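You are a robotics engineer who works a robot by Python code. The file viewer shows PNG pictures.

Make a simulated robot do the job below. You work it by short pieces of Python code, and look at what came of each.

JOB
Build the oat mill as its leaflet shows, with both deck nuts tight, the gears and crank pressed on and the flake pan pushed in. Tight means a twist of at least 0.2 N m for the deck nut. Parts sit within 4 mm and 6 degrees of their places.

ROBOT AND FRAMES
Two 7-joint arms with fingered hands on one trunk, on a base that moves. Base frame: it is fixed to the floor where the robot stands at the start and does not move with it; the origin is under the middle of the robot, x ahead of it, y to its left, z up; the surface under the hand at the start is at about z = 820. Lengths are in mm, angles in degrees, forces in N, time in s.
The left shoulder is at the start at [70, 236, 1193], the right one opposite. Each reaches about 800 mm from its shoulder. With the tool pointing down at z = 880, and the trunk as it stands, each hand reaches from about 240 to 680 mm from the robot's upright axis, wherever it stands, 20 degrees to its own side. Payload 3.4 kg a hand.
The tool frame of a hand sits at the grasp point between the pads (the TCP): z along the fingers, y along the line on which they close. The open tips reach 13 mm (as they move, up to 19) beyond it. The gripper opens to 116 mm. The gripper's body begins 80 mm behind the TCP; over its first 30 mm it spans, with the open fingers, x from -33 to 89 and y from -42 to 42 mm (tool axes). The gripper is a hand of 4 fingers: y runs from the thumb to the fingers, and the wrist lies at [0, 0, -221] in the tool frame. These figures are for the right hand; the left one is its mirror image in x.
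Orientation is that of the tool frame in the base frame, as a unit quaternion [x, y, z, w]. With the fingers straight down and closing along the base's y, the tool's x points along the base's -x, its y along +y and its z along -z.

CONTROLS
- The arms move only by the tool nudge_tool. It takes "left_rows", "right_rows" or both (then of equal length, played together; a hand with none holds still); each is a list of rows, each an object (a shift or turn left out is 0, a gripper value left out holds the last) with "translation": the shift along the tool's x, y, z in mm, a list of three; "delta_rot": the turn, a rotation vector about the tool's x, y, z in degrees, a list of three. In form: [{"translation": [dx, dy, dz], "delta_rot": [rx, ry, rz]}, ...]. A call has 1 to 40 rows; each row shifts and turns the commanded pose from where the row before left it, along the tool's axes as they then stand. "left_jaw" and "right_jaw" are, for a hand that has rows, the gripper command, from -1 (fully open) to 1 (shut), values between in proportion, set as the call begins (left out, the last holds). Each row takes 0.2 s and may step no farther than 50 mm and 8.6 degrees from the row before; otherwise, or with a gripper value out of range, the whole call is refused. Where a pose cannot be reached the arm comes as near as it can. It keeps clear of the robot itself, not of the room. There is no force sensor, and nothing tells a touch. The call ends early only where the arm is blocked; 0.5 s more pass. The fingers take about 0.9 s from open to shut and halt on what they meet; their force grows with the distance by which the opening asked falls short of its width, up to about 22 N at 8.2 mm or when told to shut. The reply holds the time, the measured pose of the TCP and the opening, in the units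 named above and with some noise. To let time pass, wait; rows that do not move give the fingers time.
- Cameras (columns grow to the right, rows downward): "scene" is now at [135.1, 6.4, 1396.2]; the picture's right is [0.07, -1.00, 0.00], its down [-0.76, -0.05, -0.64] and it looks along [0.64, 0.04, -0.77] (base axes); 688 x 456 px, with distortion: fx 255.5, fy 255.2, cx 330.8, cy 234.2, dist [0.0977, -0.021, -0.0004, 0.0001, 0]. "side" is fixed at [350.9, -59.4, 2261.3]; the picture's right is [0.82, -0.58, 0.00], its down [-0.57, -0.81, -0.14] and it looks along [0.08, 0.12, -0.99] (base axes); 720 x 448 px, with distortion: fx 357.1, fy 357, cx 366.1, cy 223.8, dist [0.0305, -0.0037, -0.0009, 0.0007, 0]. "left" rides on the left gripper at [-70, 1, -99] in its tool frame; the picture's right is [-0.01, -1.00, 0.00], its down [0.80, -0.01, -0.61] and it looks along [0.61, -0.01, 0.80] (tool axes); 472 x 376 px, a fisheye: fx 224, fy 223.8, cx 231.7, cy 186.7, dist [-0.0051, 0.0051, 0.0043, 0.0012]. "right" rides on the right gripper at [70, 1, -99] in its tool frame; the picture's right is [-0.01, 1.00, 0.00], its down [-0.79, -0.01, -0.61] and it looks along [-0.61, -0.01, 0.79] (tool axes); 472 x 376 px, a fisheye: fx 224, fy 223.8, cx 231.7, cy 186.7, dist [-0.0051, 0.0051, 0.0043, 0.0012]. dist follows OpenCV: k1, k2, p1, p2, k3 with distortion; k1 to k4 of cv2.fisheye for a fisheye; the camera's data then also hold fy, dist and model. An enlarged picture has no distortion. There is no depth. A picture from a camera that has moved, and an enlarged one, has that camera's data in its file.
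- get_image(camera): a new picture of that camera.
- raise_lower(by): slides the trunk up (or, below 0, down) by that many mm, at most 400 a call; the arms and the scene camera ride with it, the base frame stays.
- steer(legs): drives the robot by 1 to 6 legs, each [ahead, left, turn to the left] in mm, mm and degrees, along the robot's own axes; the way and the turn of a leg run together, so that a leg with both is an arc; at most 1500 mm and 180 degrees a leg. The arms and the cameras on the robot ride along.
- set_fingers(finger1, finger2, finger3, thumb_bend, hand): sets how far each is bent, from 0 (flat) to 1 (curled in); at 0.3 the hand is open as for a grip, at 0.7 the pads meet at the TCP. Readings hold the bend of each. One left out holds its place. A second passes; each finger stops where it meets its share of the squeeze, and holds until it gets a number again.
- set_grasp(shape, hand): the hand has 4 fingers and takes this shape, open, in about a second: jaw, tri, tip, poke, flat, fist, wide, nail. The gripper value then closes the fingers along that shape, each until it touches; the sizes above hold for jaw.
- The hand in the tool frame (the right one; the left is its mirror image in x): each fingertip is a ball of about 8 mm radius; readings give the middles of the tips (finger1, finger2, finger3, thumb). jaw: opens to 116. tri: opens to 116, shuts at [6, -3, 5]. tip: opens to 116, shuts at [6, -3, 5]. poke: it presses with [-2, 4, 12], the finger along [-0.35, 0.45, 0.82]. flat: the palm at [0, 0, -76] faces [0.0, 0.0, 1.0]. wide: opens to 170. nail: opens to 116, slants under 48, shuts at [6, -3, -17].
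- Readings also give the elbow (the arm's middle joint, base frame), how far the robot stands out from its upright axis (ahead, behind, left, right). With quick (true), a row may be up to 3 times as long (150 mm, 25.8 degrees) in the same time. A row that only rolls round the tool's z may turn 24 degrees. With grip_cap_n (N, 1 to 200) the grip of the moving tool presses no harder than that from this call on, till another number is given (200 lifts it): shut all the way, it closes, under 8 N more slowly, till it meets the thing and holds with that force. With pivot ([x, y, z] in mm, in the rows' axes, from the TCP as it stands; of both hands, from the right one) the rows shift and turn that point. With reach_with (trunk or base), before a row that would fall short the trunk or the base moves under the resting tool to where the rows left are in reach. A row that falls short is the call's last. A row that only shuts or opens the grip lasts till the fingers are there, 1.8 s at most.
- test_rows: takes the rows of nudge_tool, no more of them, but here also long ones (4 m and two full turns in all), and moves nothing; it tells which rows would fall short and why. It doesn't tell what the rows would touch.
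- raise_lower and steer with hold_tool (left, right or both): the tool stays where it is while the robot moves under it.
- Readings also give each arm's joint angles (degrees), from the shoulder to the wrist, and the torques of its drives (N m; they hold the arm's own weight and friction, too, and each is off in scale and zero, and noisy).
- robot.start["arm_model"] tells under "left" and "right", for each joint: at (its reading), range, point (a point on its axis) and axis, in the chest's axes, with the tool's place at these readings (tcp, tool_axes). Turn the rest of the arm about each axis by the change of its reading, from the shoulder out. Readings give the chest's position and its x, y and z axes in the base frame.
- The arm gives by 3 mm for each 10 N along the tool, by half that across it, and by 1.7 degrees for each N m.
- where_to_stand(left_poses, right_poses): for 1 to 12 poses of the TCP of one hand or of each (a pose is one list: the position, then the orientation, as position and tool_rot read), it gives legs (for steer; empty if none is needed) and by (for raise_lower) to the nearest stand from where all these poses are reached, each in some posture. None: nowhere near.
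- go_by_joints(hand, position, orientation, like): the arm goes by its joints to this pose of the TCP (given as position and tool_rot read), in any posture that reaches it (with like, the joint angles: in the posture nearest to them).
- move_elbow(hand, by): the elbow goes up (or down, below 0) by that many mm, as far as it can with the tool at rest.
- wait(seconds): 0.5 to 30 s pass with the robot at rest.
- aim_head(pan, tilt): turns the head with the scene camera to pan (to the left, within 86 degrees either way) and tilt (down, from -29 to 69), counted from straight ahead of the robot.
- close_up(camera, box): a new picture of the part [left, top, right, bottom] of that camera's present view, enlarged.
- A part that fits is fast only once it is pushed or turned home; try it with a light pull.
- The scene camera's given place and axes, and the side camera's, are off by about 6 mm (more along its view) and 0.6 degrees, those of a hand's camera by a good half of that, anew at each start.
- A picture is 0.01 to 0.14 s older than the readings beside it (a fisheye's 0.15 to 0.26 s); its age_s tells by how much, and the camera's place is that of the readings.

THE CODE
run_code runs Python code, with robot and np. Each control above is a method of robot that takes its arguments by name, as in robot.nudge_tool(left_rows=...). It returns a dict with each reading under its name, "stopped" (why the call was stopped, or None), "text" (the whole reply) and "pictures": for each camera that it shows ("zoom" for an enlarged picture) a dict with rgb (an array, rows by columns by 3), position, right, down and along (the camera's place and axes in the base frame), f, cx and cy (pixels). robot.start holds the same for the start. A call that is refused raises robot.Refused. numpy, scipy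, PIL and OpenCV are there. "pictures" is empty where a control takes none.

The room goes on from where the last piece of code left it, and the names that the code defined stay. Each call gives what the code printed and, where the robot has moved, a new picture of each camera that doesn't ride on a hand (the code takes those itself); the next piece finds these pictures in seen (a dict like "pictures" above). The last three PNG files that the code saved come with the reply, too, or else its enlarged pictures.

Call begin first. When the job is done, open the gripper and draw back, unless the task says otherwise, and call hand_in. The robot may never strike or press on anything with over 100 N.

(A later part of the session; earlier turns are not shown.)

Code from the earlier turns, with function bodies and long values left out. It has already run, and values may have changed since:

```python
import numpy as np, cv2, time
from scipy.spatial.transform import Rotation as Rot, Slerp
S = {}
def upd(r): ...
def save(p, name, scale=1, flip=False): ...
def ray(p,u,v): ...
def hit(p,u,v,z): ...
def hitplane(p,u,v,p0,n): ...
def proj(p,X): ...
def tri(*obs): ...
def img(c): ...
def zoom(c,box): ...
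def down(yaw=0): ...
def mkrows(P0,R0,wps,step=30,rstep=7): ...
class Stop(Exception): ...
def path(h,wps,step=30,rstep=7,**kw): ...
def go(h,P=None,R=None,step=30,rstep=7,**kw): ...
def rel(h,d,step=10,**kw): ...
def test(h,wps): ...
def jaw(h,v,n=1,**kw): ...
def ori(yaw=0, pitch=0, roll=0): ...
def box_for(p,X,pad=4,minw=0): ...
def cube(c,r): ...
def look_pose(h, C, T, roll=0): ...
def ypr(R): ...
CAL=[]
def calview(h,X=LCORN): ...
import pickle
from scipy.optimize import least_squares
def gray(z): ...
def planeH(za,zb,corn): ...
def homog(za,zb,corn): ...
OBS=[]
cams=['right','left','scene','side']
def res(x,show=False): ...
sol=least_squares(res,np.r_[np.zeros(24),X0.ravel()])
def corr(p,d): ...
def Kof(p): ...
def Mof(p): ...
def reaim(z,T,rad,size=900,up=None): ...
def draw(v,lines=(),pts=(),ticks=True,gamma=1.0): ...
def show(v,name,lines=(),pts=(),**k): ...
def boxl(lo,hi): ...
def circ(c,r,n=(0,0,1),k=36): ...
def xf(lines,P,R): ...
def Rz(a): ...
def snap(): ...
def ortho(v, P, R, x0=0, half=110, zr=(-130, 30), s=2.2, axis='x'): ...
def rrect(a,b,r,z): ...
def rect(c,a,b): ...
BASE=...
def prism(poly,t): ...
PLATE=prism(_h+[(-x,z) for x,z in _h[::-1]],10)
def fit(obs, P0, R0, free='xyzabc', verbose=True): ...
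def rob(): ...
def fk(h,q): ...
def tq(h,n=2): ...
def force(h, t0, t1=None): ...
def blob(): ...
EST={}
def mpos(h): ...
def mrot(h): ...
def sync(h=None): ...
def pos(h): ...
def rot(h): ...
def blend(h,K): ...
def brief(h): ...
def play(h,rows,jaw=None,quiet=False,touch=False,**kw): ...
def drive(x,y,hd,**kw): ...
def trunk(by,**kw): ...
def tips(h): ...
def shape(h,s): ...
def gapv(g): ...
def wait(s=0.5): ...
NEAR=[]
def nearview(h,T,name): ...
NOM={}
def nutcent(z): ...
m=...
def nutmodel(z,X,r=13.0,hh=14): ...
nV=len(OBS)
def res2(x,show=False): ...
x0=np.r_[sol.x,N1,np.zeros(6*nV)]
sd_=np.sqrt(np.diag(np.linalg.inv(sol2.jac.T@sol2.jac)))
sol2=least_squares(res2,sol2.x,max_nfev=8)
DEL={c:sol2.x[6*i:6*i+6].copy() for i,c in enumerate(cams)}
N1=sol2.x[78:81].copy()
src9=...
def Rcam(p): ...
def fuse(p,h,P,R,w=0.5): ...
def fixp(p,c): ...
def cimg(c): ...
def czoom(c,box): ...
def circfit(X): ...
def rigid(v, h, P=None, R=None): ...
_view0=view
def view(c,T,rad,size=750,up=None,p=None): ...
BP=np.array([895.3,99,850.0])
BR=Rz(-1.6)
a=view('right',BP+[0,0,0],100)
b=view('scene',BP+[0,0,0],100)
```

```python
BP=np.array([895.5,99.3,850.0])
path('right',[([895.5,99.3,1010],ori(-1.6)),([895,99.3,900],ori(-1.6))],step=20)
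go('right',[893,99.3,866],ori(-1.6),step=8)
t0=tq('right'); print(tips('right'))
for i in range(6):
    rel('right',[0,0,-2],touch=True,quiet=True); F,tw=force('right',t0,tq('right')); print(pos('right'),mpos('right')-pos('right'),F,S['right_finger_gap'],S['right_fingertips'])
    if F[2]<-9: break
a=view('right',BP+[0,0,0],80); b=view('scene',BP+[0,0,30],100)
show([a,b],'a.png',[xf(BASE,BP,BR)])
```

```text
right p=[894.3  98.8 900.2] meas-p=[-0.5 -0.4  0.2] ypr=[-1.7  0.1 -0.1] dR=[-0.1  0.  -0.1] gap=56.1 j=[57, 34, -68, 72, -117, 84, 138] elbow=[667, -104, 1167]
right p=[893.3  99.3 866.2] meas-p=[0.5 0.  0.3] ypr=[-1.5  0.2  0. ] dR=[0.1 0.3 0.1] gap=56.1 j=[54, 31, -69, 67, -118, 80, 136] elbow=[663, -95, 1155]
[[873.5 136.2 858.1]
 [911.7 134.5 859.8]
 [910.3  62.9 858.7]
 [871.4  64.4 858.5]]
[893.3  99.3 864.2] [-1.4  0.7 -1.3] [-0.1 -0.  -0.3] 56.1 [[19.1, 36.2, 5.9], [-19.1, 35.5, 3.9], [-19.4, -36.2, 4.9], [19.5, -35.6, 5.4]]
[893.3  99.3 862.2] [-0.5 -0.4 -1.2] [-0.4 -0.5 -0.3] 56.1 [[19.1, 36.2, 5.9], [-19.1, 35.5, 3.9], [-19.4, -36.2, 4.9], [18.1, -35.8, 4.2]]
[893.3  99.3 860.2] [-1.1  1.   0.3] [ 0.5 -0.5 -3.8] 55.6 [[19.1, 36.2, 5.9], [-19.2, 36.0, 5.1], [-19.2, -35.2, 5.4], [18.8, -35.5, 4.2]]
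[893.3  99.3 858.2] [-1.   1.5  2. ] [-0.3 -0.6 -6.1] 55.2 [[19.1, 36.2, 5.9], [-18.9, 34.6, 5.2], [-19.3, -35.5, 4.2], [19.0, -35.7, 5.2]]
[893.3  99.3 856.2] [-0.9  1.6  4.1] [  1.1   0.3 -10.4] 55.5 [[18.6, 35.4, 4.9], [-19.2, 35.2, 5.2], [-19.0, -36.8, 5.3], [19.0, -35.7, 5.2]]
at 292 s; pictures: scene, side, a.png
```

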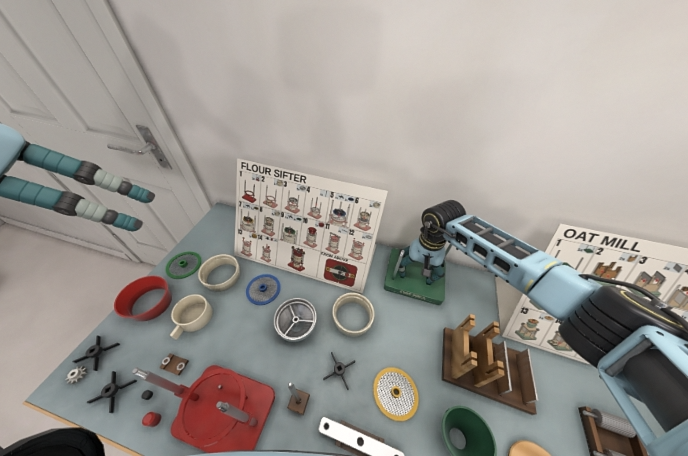

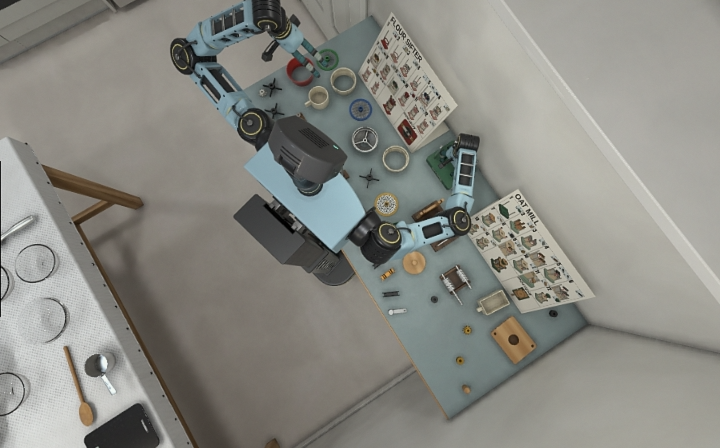

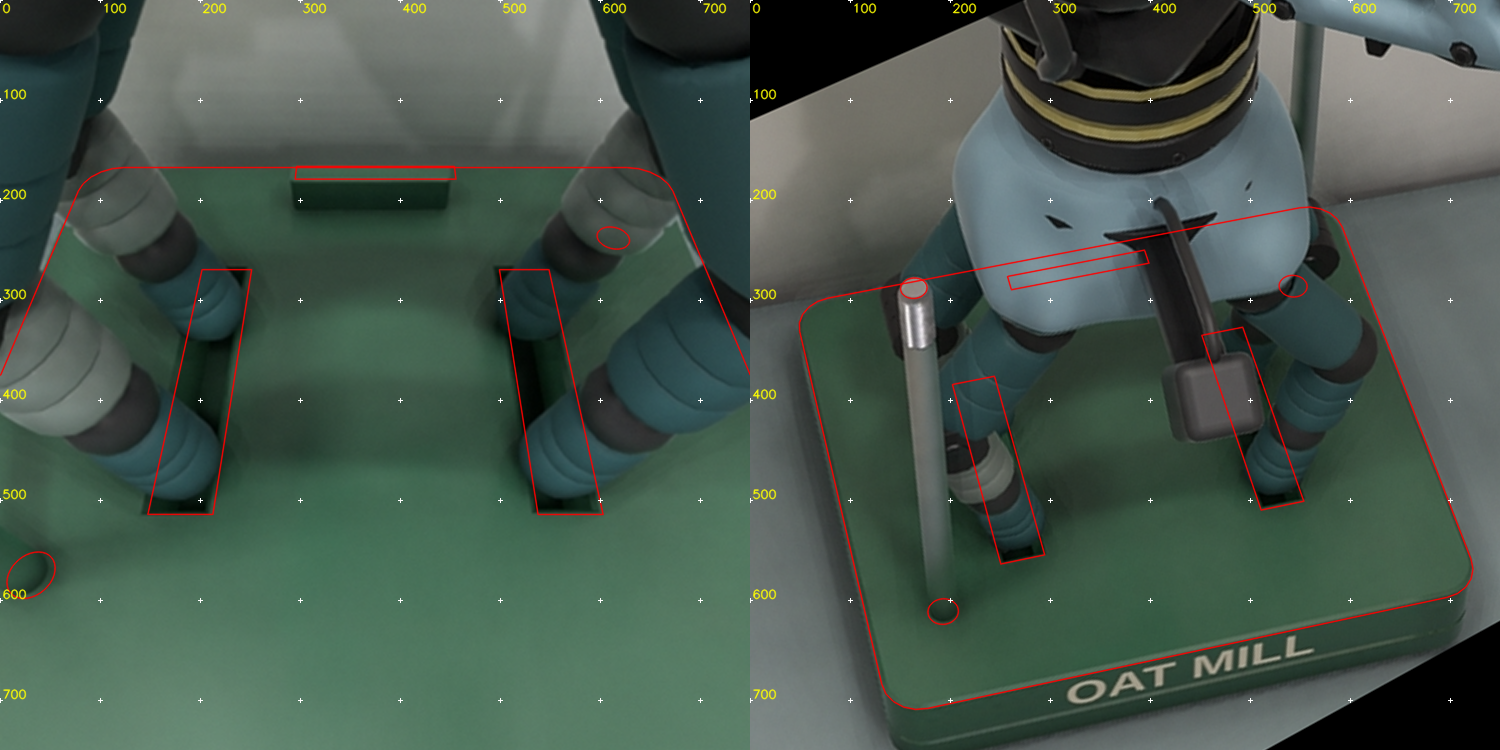

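```python
for i in range(5):
    rel('right',[-6,0.35,0],step=2,touch=True,quiet=True); F,tw=force('right',t0,tq('right',1)); print(pos('right'),mpos('right')-pos('right'),ypr(mrot('right')),F,tw,S['right_finger_gap'])
    if np.linalg.norm(F)>40: break
Bq=mpos('right')+[6,0,0];Bq[2]=850
a=view('right',Bq,80); b=view('scene',Bq+[0,0,30],110)
show([a,b],'a.png',[xf(BASE,Bq,BR)])
```

```text
[887.3  99.7 856.2] [1.7 0.4 4.6] [-1.4 -0.2  0.2] [ -7.8  -0.1 -11. ] 0.03 55.7
[881.3 100.  856.2] [ 7.2 -0.   5. ] [-1.6 -0.6  0.1] [-20.6  -1.3 -12.1] -0.08 55.7
[875.3 100.4 856.2] [9.5 0.4 3.7] [-1.4 -1.   0.2] [-26.8  -1.6 -12.2] 0.08 55.7
[869.3 100.7 856.2] [ 8.2 -0.3  4. ] [-1.5 -0.8  0.1] [-24.5  -0.1 -10.5] 0.01 56.0
[863.3 101.1 856.2] [ 9.8 -1.5  3.8] [-1.6 -0.8  0. ] [-26.9   0.2 -13. ] -0.07 55.7
at 301 s; pictures: scene, side, a.png
```

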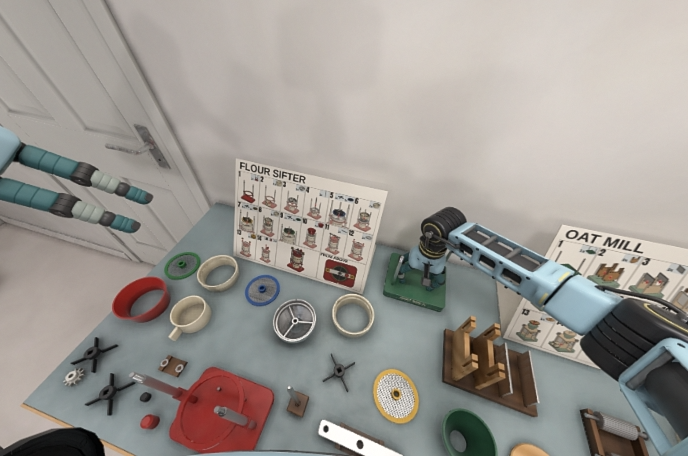

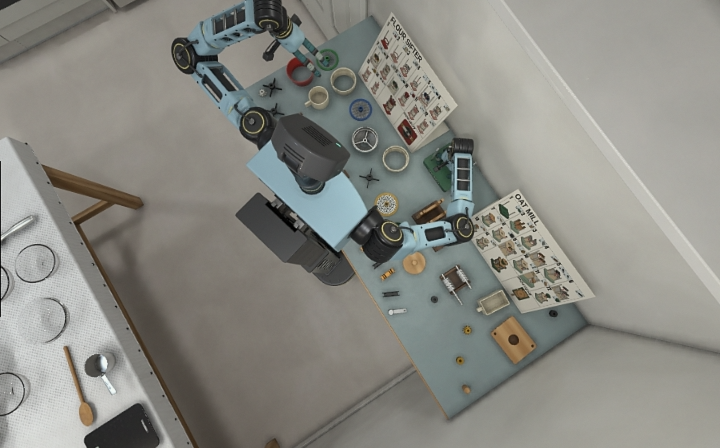

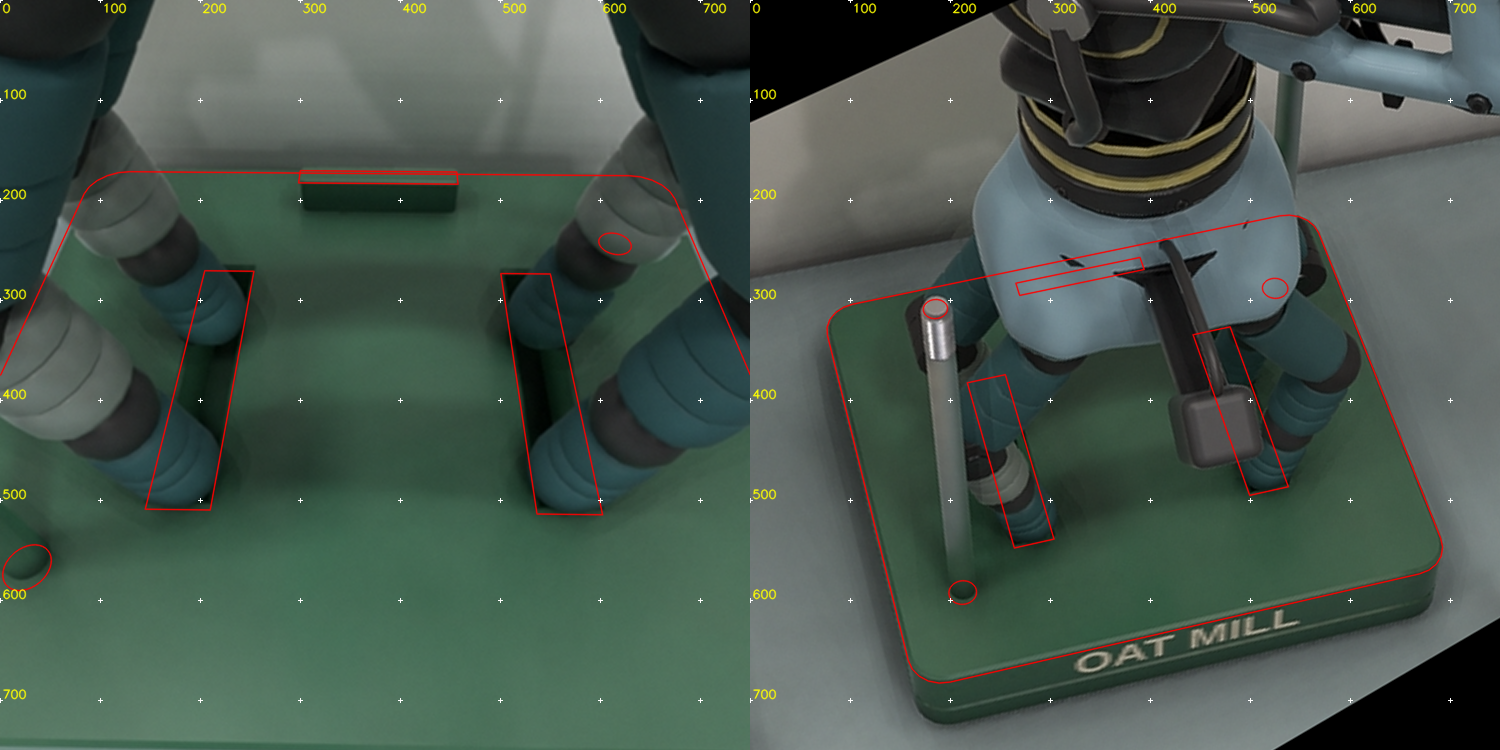

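```python
go('right',[815,107.5,856.2],ori(-2),step=4,touch=True); print(force('right',t0,tq('right',1)))
Bq=mpos('right')+[6,0,0];Bq[2]=850
test('right',[([698,110,856.2],ori(-2.5))])
a=view('side',Bq-[60,0,0],170); b=view('scene',Bq+[-60,0,0],170)
show([a,b],'a.png',[xf(BASE,Bq,Rz(-2)),xf(BASE[:1],[712,108,850],Rz(-2.5))])
```

```text
right p=[815.  107.5 856.2] meas-p=[10.1 -2.5  4.8] ypr=[-2.  0.  0.] dR=[ 0.1 -1.  -0.3] gap=55.8 j=[48, 40, -70, 90, -122, 80, 151] elbow=[637, -138, 1144]
(array([-24.8,   4.2, -13.5]), -0.01)
3 rows: every row is in reach
right fingertips at the last pose, as now bent (base frame): [[680.0, 146.0, 850.0], [718.0, 145.0, 850.0], [714.0, 73.0, 851.0], [676.0, 74.0, 850.0]]
at 305 s; pictures: scene, side, a.png
```

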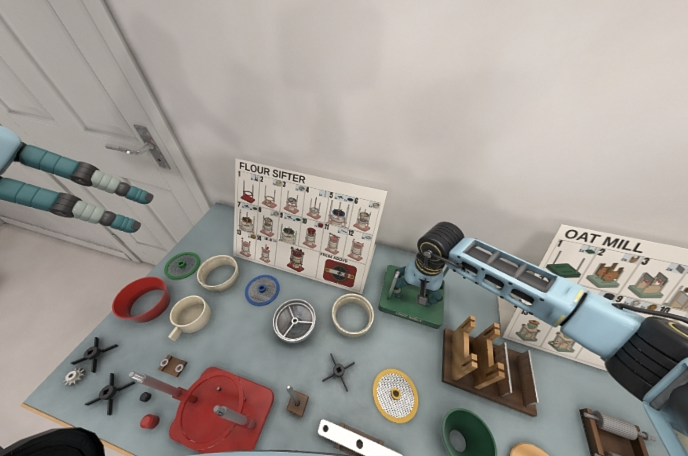

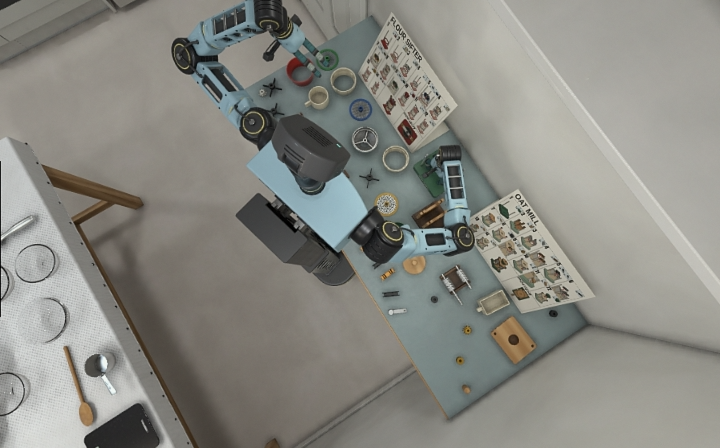

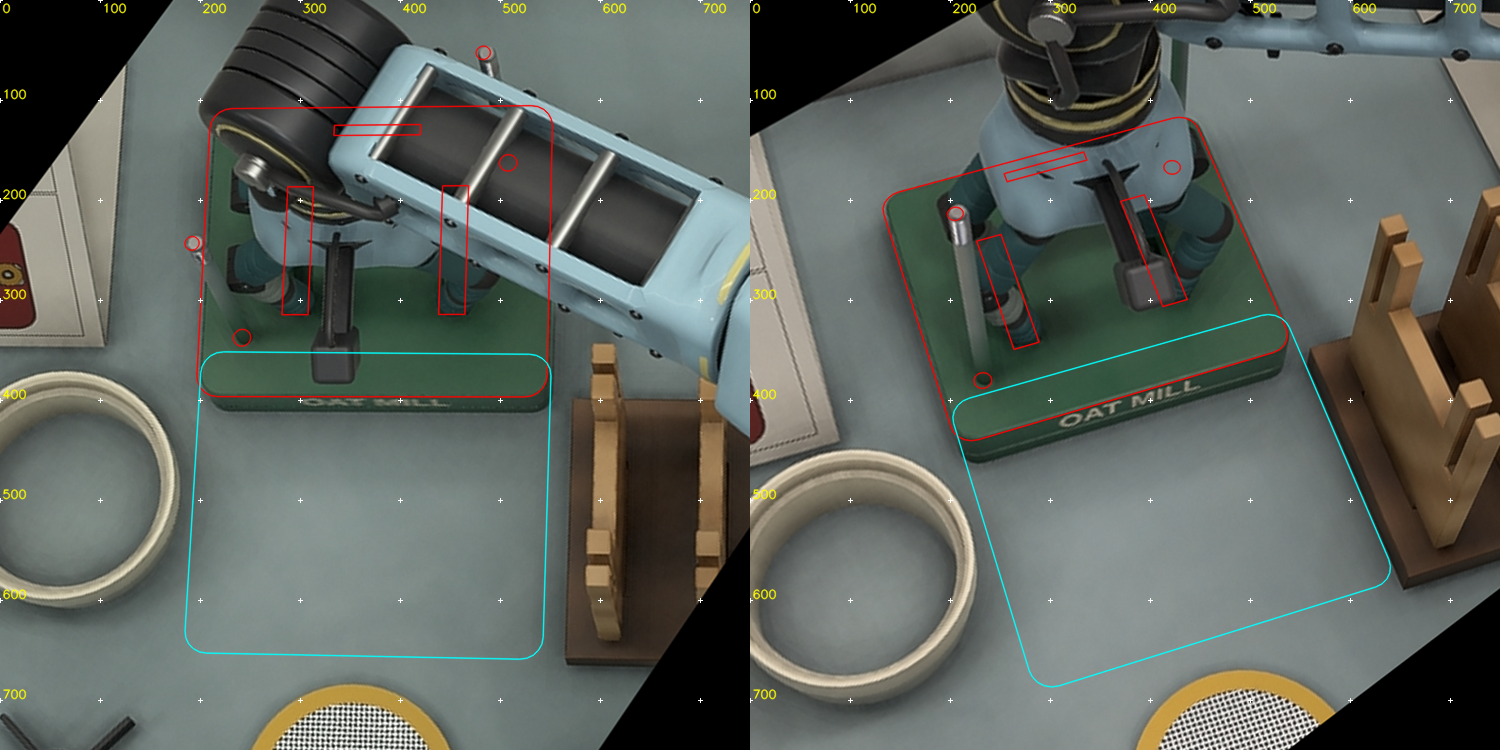

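```python
go('right',[755,109.5,856.2],ori(-2.5),step=4,touch=True); F,_=force('right',t0,tq('right',1)); print(F)
if abs(mpos('right')[1]-107.5)<3 and np.linalg.norm(F)<38 and S['right_elbow'][2]>1090:
    go('right',[695,110.5,856.2],ori(-2.8),step=4,touch=True); print(force('right',t0,tq('right',1)))
Bq=mpos('right')+[6,0,0];Bq[2]=850
a=view('side',Bq,170); b=view('scene',Bq,170)
show([a,b],'a.png',[xf(BASE,Bq,Rz(-2.5))])
```

```text
right p=[755.  109.5 856.2] meas-p=[ 9.6 -0.7  3.8] ypr=[-2.5  0.   0. ] dR=[-0.  -0.9 -0. ] gap=55.7 j=[43, 45, -71, 104, -126, 82, 160] elbow=[621, -160, 1145]
[-25.3   0.  -13. ]
right p=[695.  110.5 856.2] meas-p=[11.5 -0.1  4.7] ypr=[-2.8  0.   0. ] dR=[ 0.2 -1.  -0.1] gap=55.6 j=[38, 49, -73, 116, -131, 82, 169] elbow=[604, -176, 1141]
(array([-25.5,   0.8, -16.8]), 0.05)
at 314 s; pictures: scene, side, a.png
```

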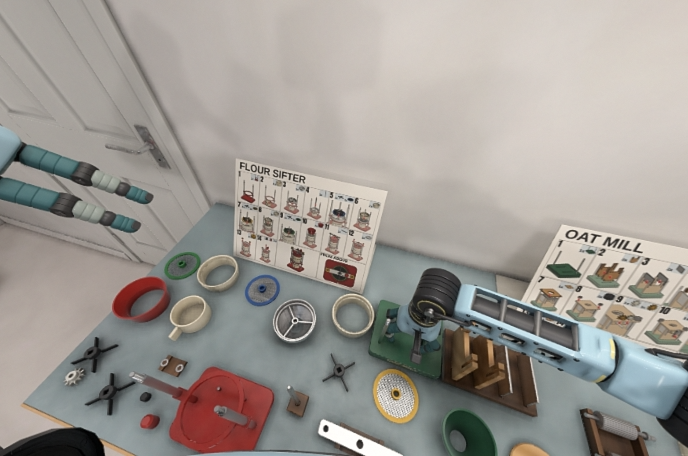

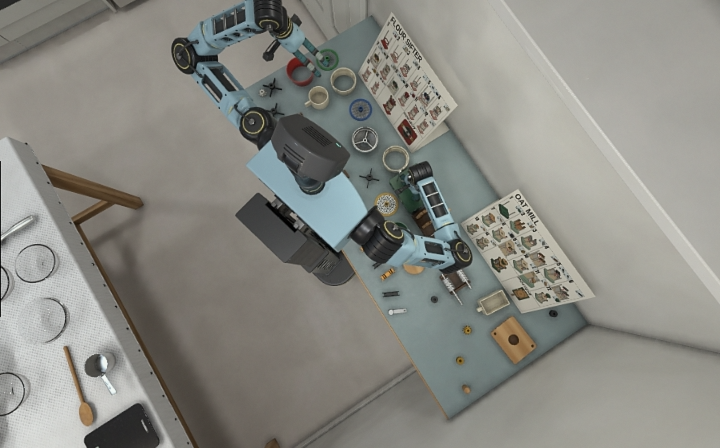

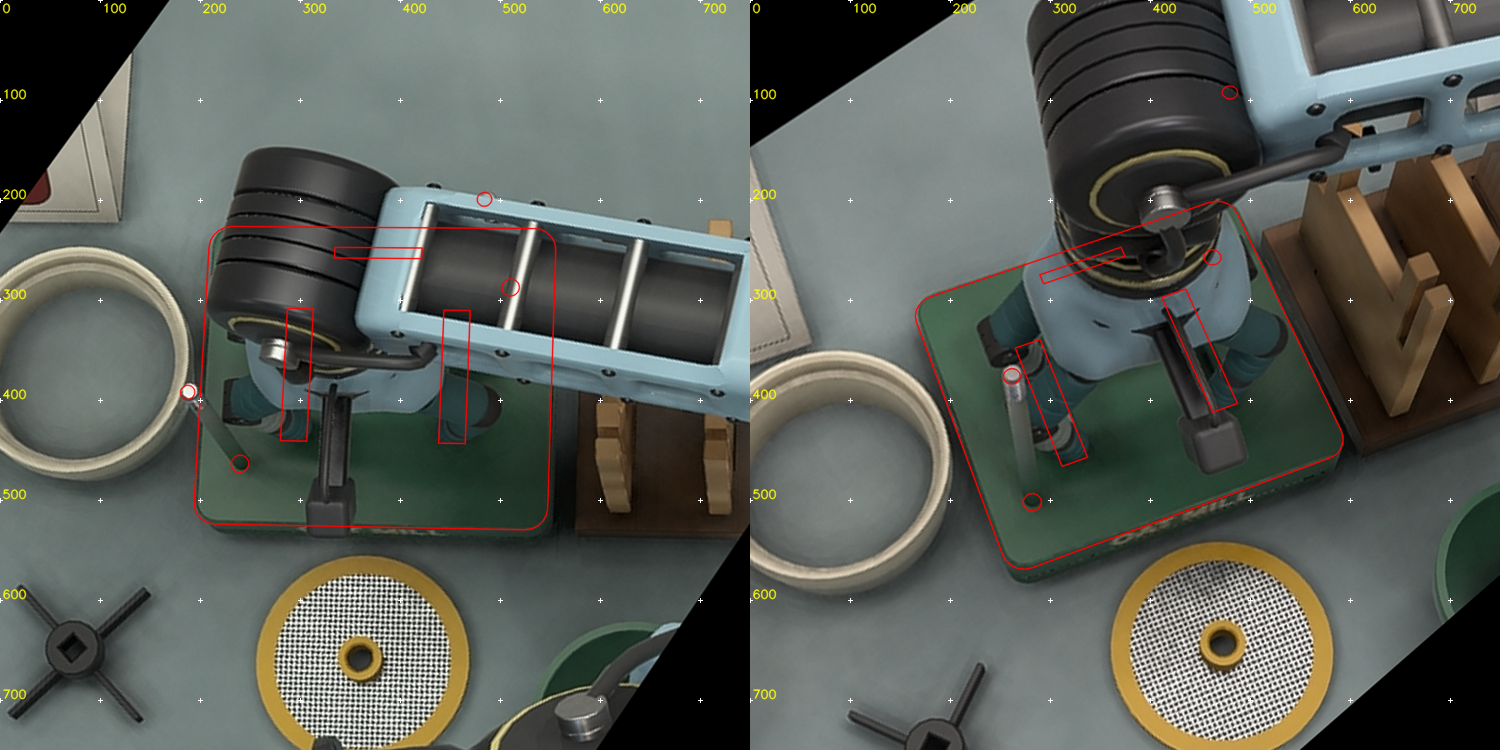

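```python
go('right',[707,110.5,856.2],None,step=4,touch=True,quiet=True)
go('right',[709,110.5,875],None,step=5,touch=True,quiet=True)
go('right',[712,110,1040],None,step=25)
go('right',[712,20,1080],ori(10))
r=upd(robot.move_elbow(hand='right',by=120)); sync('right'); print(brief('right'))
drive(200,150,0)
def segd(a,b,c,d):
    t=np.linspace(0,1,25)[:,None];A=a+(b-a)*t;B=c+(d-c)*t;return np.linalg.norm(A[:,None]-B[None],axis=2).min()
RODS=[np.array([[459,527,820],[459,527,1068.]]),np.array([[453,389,820],[453,389,1068.]]),np.array([[509,316,820],[509,316,1000.]])]
def clear(h='left'):
    pts,ax,tcp=fk(h,S[h+'_joint angles']);L=[(pts[1],pts[3],70),(pts[3],pts[5],60),(pts[5],tcp,55)]
    return [round(min(segd(a,b,*r)-rad for r in RODS)) for a,b,rad in L]
print(clear())
BP=np.array([712.5,110.4,850]);BR=Rz(-2.6)
P,R=look_pose('left',[715,380,1030],[712,110,890],0); print(P,ypr(R),P+R.apply([0,0,-221]))
test('left',[([600,400,1200],ori(130,10)),([700,300,1120],R),(P,R)])
```

```text
right p=[ 711.8  108.8 1040.2] meas-p=[-0.2 -1.2  0.2] ypr=[-2.7  0.   0.1] dR=[ 0.1 -0.   0.1] gap=55.9 j=[49, 50, -54, 129, -108, 107, 173] elbow=[629, -175, 1178]
right p=[ 711.7   19.7 1079.4] meas-p=[-0.3 -0.3 -0.7] ypr=[10.   0.1  0.1] dR=[ 0.1  0.1 -0. ] gap=55.9 j=[47, 72, -43, 135, -95, 103, 149] elbow=[577, -249, 1237]
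right p=[ 711.5   19.1 1079. ] meas-p=[0. 0. 0.] ypr=[10.   0.2  0.1] dR=[0. 0. 0.] gap=55.9 j=[136, 72, -137, 135, -82, 80, 148] elbow=[572, -247, 1355]
robot [195.  153.4   0.1] None out [397.0, 263.0, 575.0, 561.0]
right p=[ 546.2 -103.1 1079.9] meas-p=[0. 0. 0.] ypr=[-1.8  0.2  0.1] dR=[0. 0. 0.] gap=55.9 j=[136, 72, -137, 135, -82, 80, 148] elbow=[358, -338, 1354]
left p=[ 528.5  482.  1269.2] meas-p=[0. 0. 0.] ypr=[-180.    14.8    0. ] dR=[0. 0. 0.] gap=168.8 j=[100, 89, -56, 131, -70, 112, 135] elbow=[290, 663, 1314]
[222, 263, 163]
[714.1 274.4 970.4] [89.1 25.3  0.2] [ 716.2  368.8 1170.2]
16 rows: every row is in reach
left fingertips at the last pose, as now bent (base frame): [[621.0, 298.0, 975.0], [620.0, 264.0, 991.0], [806.0, 261.0, 990.0], [809.0, 295.0, 975.0]]
at 325 s; pictures: scene, side
```

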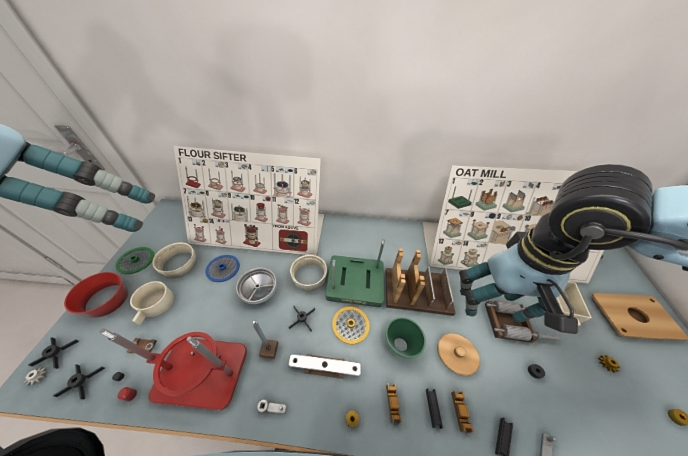

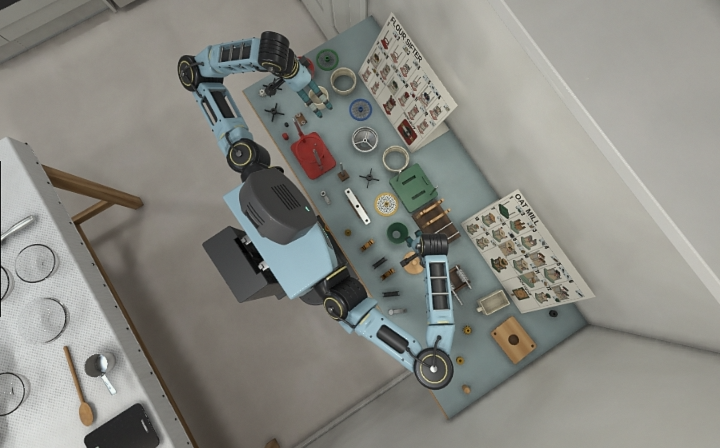

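```python
OBSL=(P,R)
path('left',[([600,400,1200],ori(130,10)),([700,300,1120],R),(P,R)]); print(clear())
Rk=Rz(-2.5); PL1=np.array([700.3,-1.1,839.0]); PL2=np.array([698.2,-46.1,839.0])
go('right',[700.3,-1.1,1010],ori(-2.5),jaw=gapv(22))
a=view('right',PL1+[0,-20,80],85); b=view('left',PL1+[0,-20,80],85)
show([a,b],'a.png',[xf(PLATE,PL1,Rk),xf(PLATE,PL2,Rk)])
a=view('left',BP+[0,0,20],110); b=view('scene',BP+[0,0,20],110)
show([a,b],'b.png',[xf(BASE,BP,BR)])
```

```text
left p=[711.6 273.  970.6] meas-p=[-0.2 -0.1  0. ] ypr=[89.1 25.1  0.5] dR=[ 0.  0. -0.] gap=168.8 j=[63, 42, -74, 86, -89, 70, 37] elbow=[469, 552, 1203]
[68, 76, 148]
right p=[ 699.5   -2.9 1009.5] meas-p=[-0.3 -0.7 -0.2] ypr=[-2.5  0.4 -0.3] dR=[-0.1  0.2 -0. ] gap=21.2 j=[105, 34, -120, 93, -78, 69, 146] elbow=[508, -216, 1338]
at 331 s; pictures: scene, side, a.png, b.png
```

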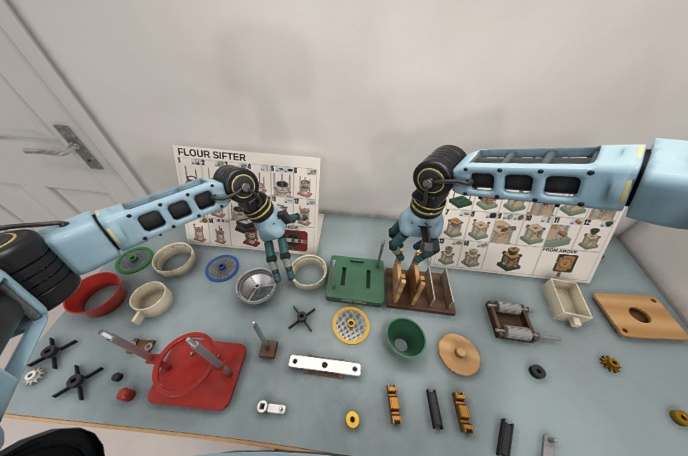

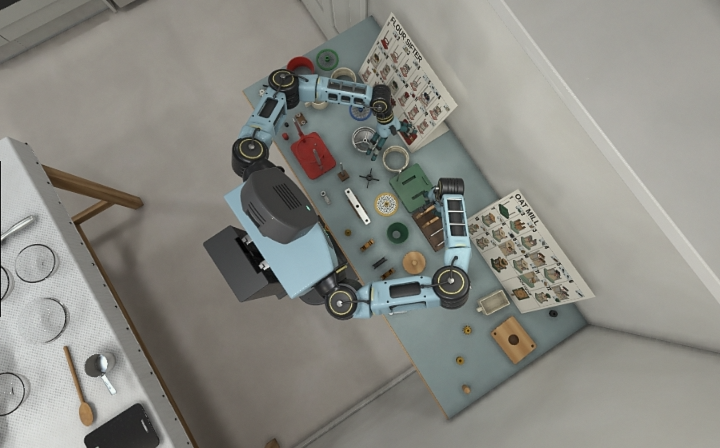

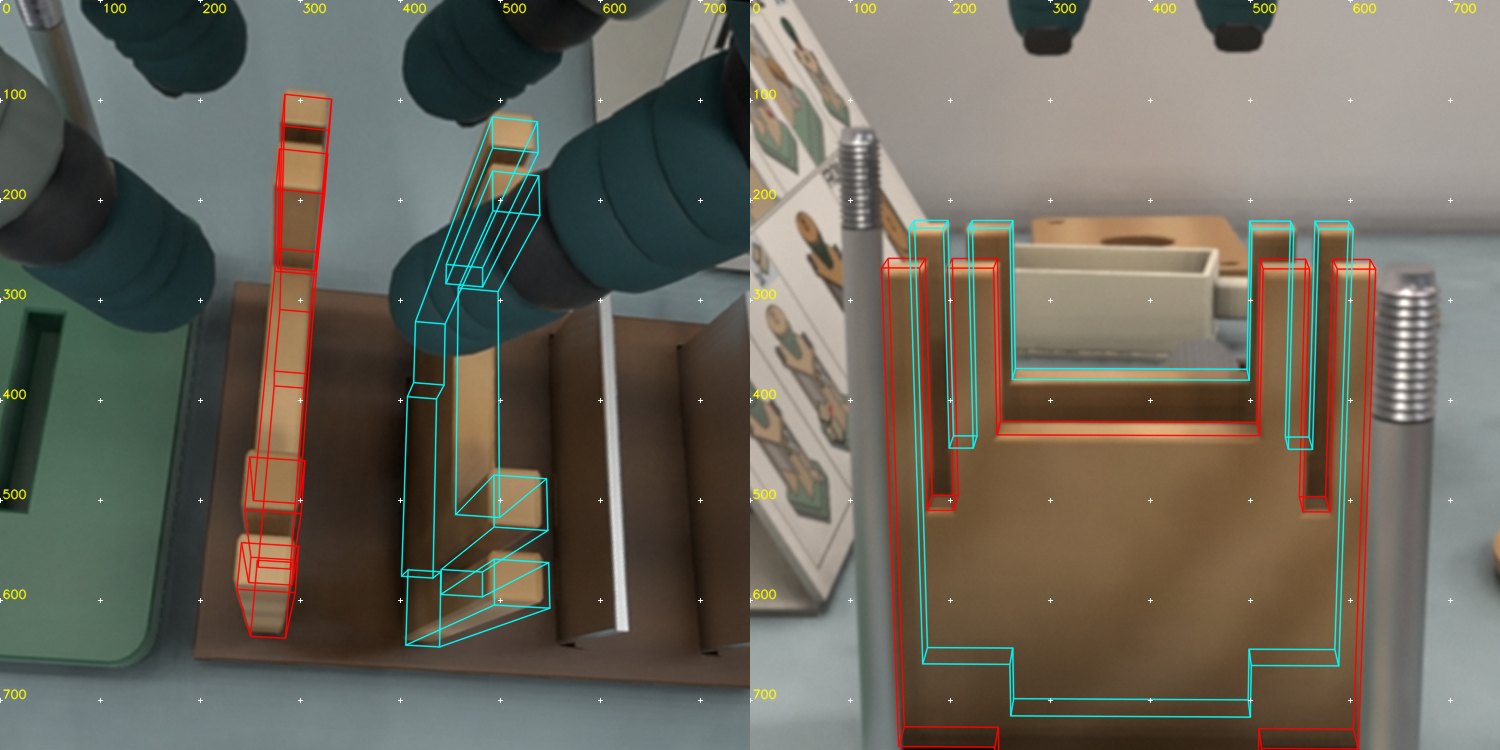

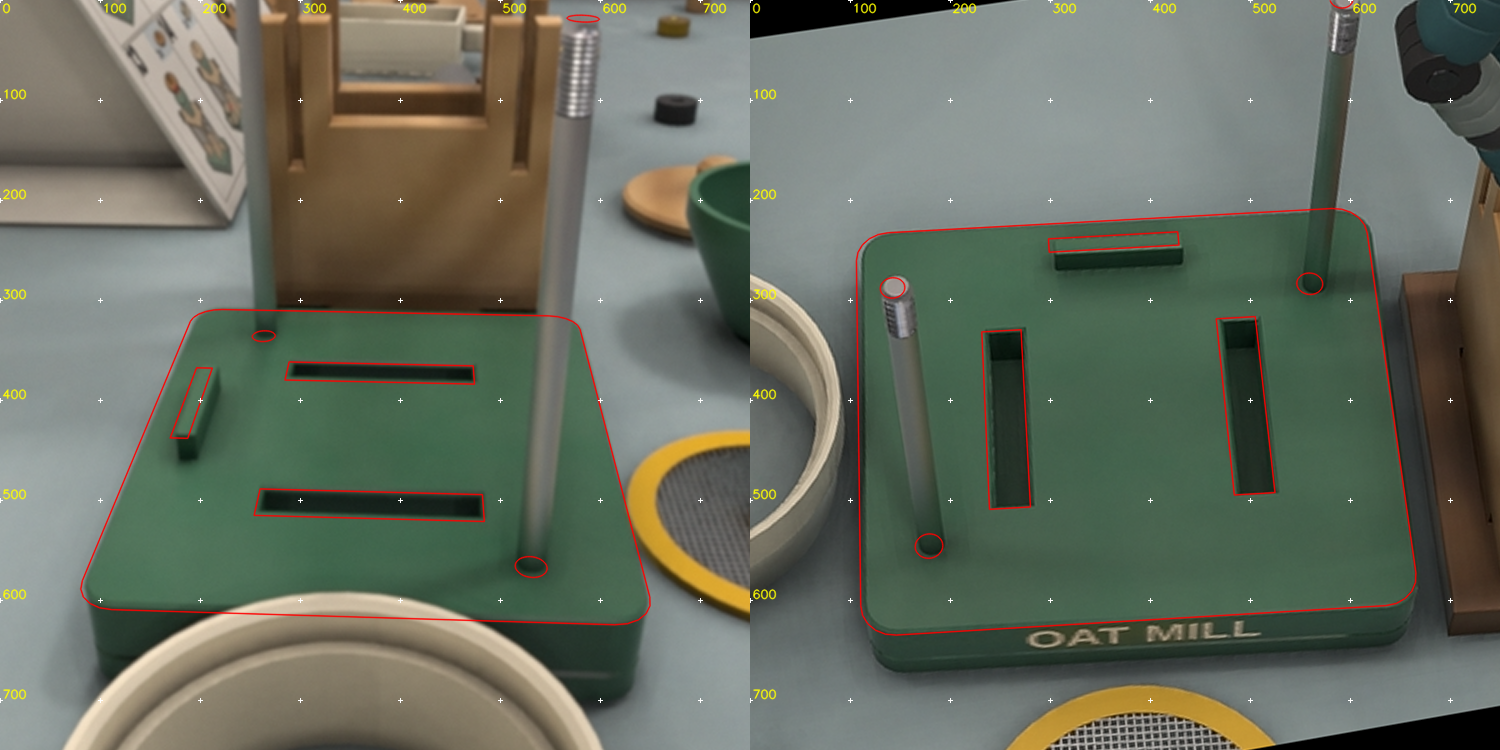

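```python
r=upd(robot.move_elbow(hand='left',by=50)); sync('left'); print(brief('left'),clear())
go('right',[700.5,-0.2,928],ori(-2.5),step=15)
wait()
a=view('right',PL1+[0,-15,85],70); b=view('left',PL1+[0,-20,110],60)
show([a,b],'a.png',[xf(PLATE,PL1,Rk),xf(PLATE,PL2,Rk)])
```

```text
left p=[711.7 274.5 969.9] meas-p=[0. 0. 0.] ypr=[89.1 25.3  0.3] dR=[0. 0. 0.] gap=168.8 j=[80, 43, -97, 87, -76, 60, 36] elbow=[482, 557, 1253] [114, 119, 148]
right p=[701.1   0.1 927.8] meas-p=[ 0.6  0.3 -0.3] ypr=[-2.4 -0.1  0.1] dR=[ 0.1 -0.1  0.1] gap=21.2 j=[95, 30, -122, 87, -84, 60, 147] elbow=[516, -202, 1298]
at 335 s; pictures: scene, side, a.png
```

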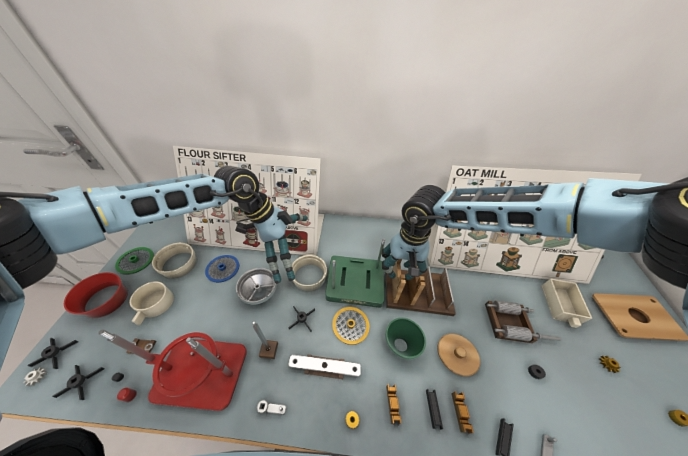

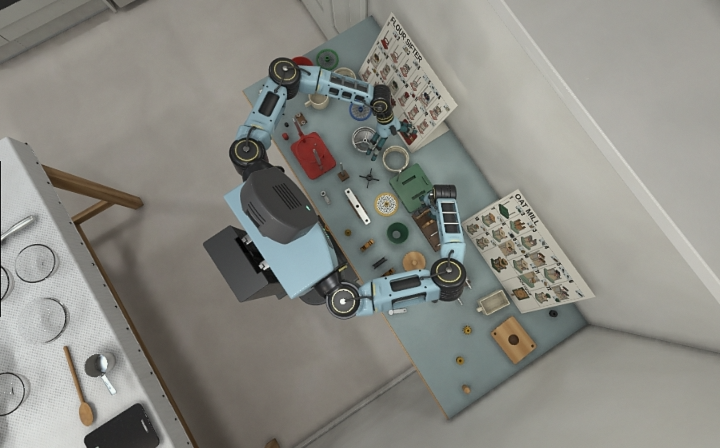

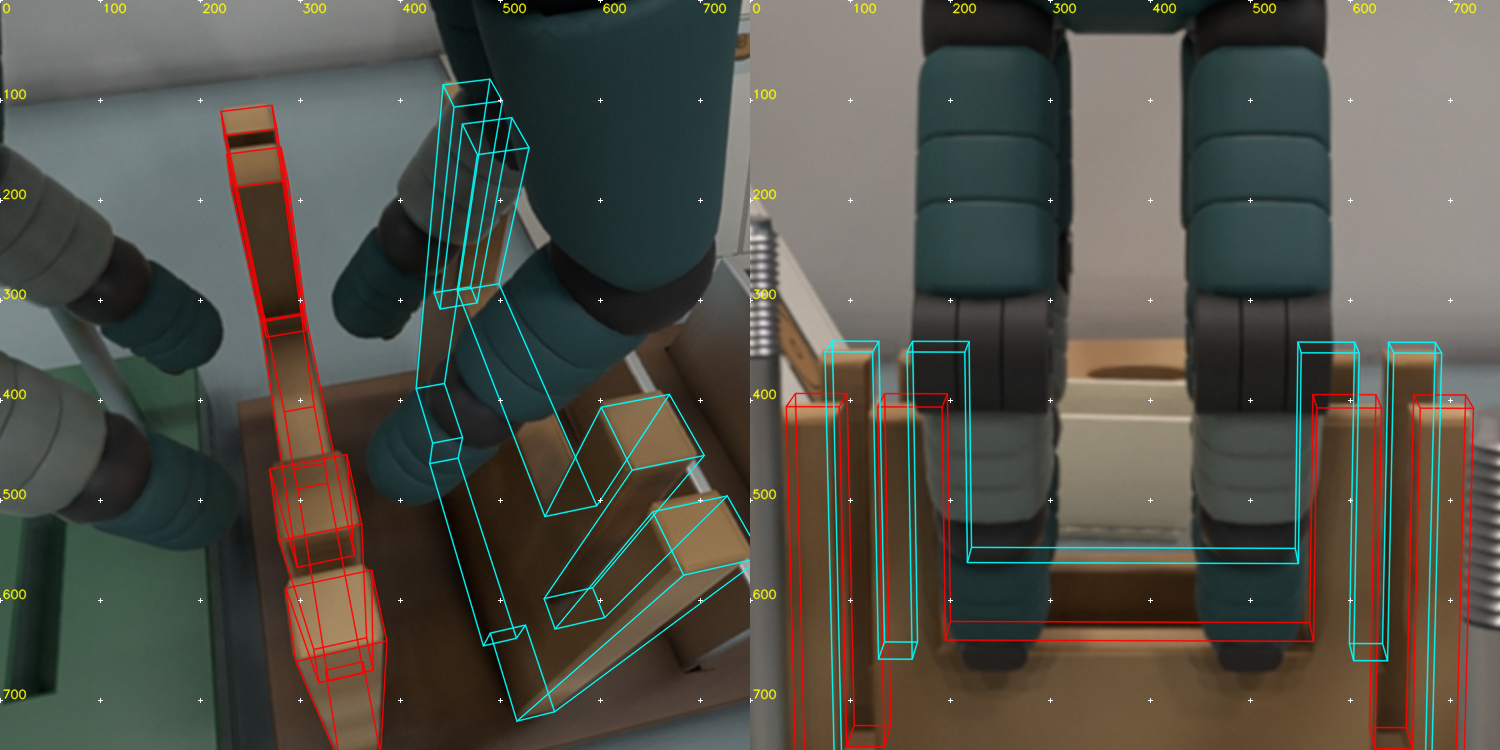

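```python
t0=tq('right')
for z in (922,917,913.5,910.5):
    go('right',[700.5,0,z],ori(-2.5),step=3,touch=True,quiet=True); F,tw=force('right',t0,tq('right',1)); print(z,mpos('right')-pos('right'),F,S['right_finger_gap'])
    if F[2]<-5: break
a=view('right',PL1+[0,-15,85],70); b=view('left',PL1+[0,-20,100],60)
show([a,b],'a.png',[xf(PLATE,PL2,Rk)])
```

```text
922 [ 0.1  2.1 -0.5] [-0.1  0.1  0. ] 21.2
917 [-0.6  1.1  0.6] [-0.2  0.2 -0.8] 21.2
913.5 [-0.1  2.2  0.3] [-0.1 -0.  -0.6] 21.2
910.5 [-0.3  0.3  1. ] [-0.2 -0.1 -0.7] 21.2
at 341 s; pictures: scene, side, a.png
```

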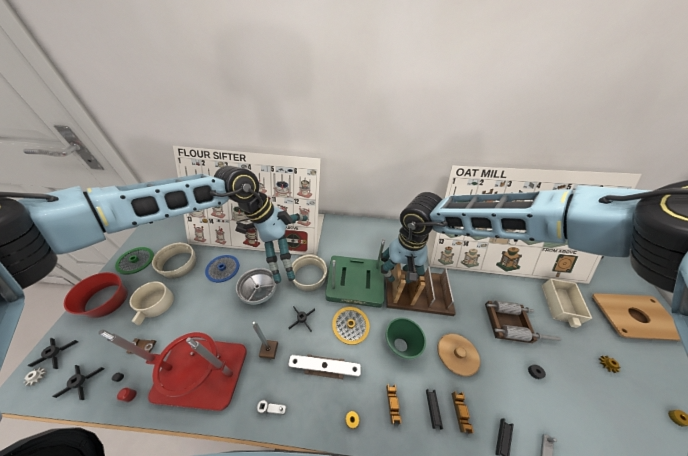

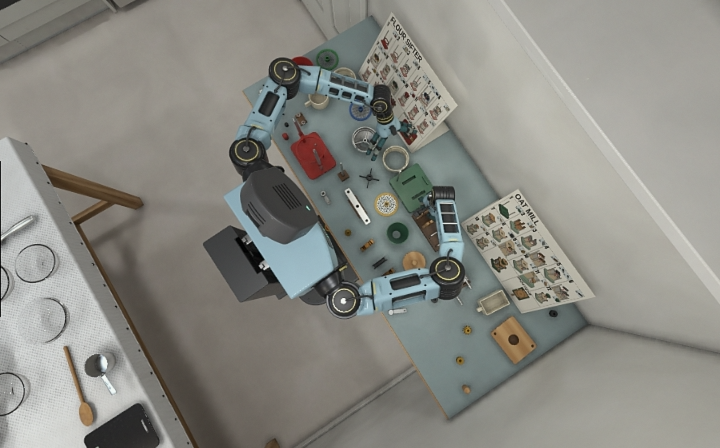

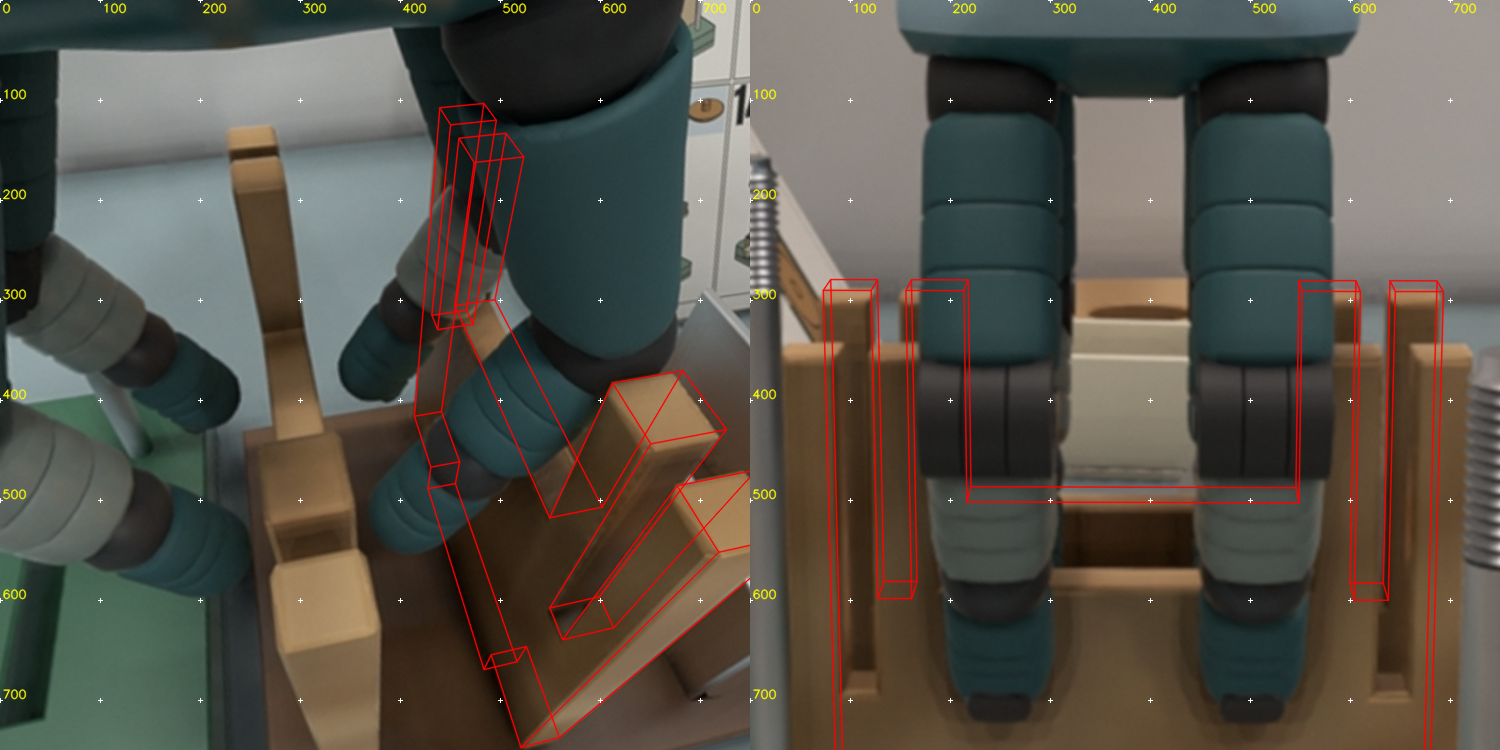

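```python
EST['right'][0][1]+=1.0
go('right',[700.5,0.0,910.5],ori(-2.5),touch=True,quiet=True)
def grab(h,v=1,**kw):
    jaw(h,v,touch=True,quiet=True,**kw); wait(1.2); print('gap',S[h+'_finger_gap'],S[h+'_fingertips'],'meas-p',mpos(h)-pos(h))
grab('right'); print(force('right',t0))
G_P,G_R=pos('right'),rot('right')
rel('right',[0,0,9],step=3); print(force('right',t0,tq('right',1)))
b=view('left',PL1+[0,-20,80],80); a=view('scene',PL1+[0,-20,60],90)
show([a,b],'a.png',[xf(PLATE,PL1+[0,0,9],Rk),xf(PLATE,PL2,Rk)])
```

```text
gap 6.7 [[19.0, 8.7, 3.8], [-18.8, 9.8, 3.7], [-18.7, -9.0, 4.2], [17.5, -9.4, 3.1]] meas-p [ 0.2 -0.3  0.3]
(array([-0.3, -0.1,  1.1]), 0.01)
right p=[701.    0.1 919.5] meas-p=[0.9 0.2 0.1] ypr=[-2.4 -0.1  0.1] dR=[ 0.1 -0.2  0.1] gap=6.7 j=[94, 30, -123, 86, -84, 59, 147] elbow=[519, -202, 1293]
(array([0.1, 0.1, 0.8]), 0.02)
at 345 s; pictures: scene, side, a.png
```

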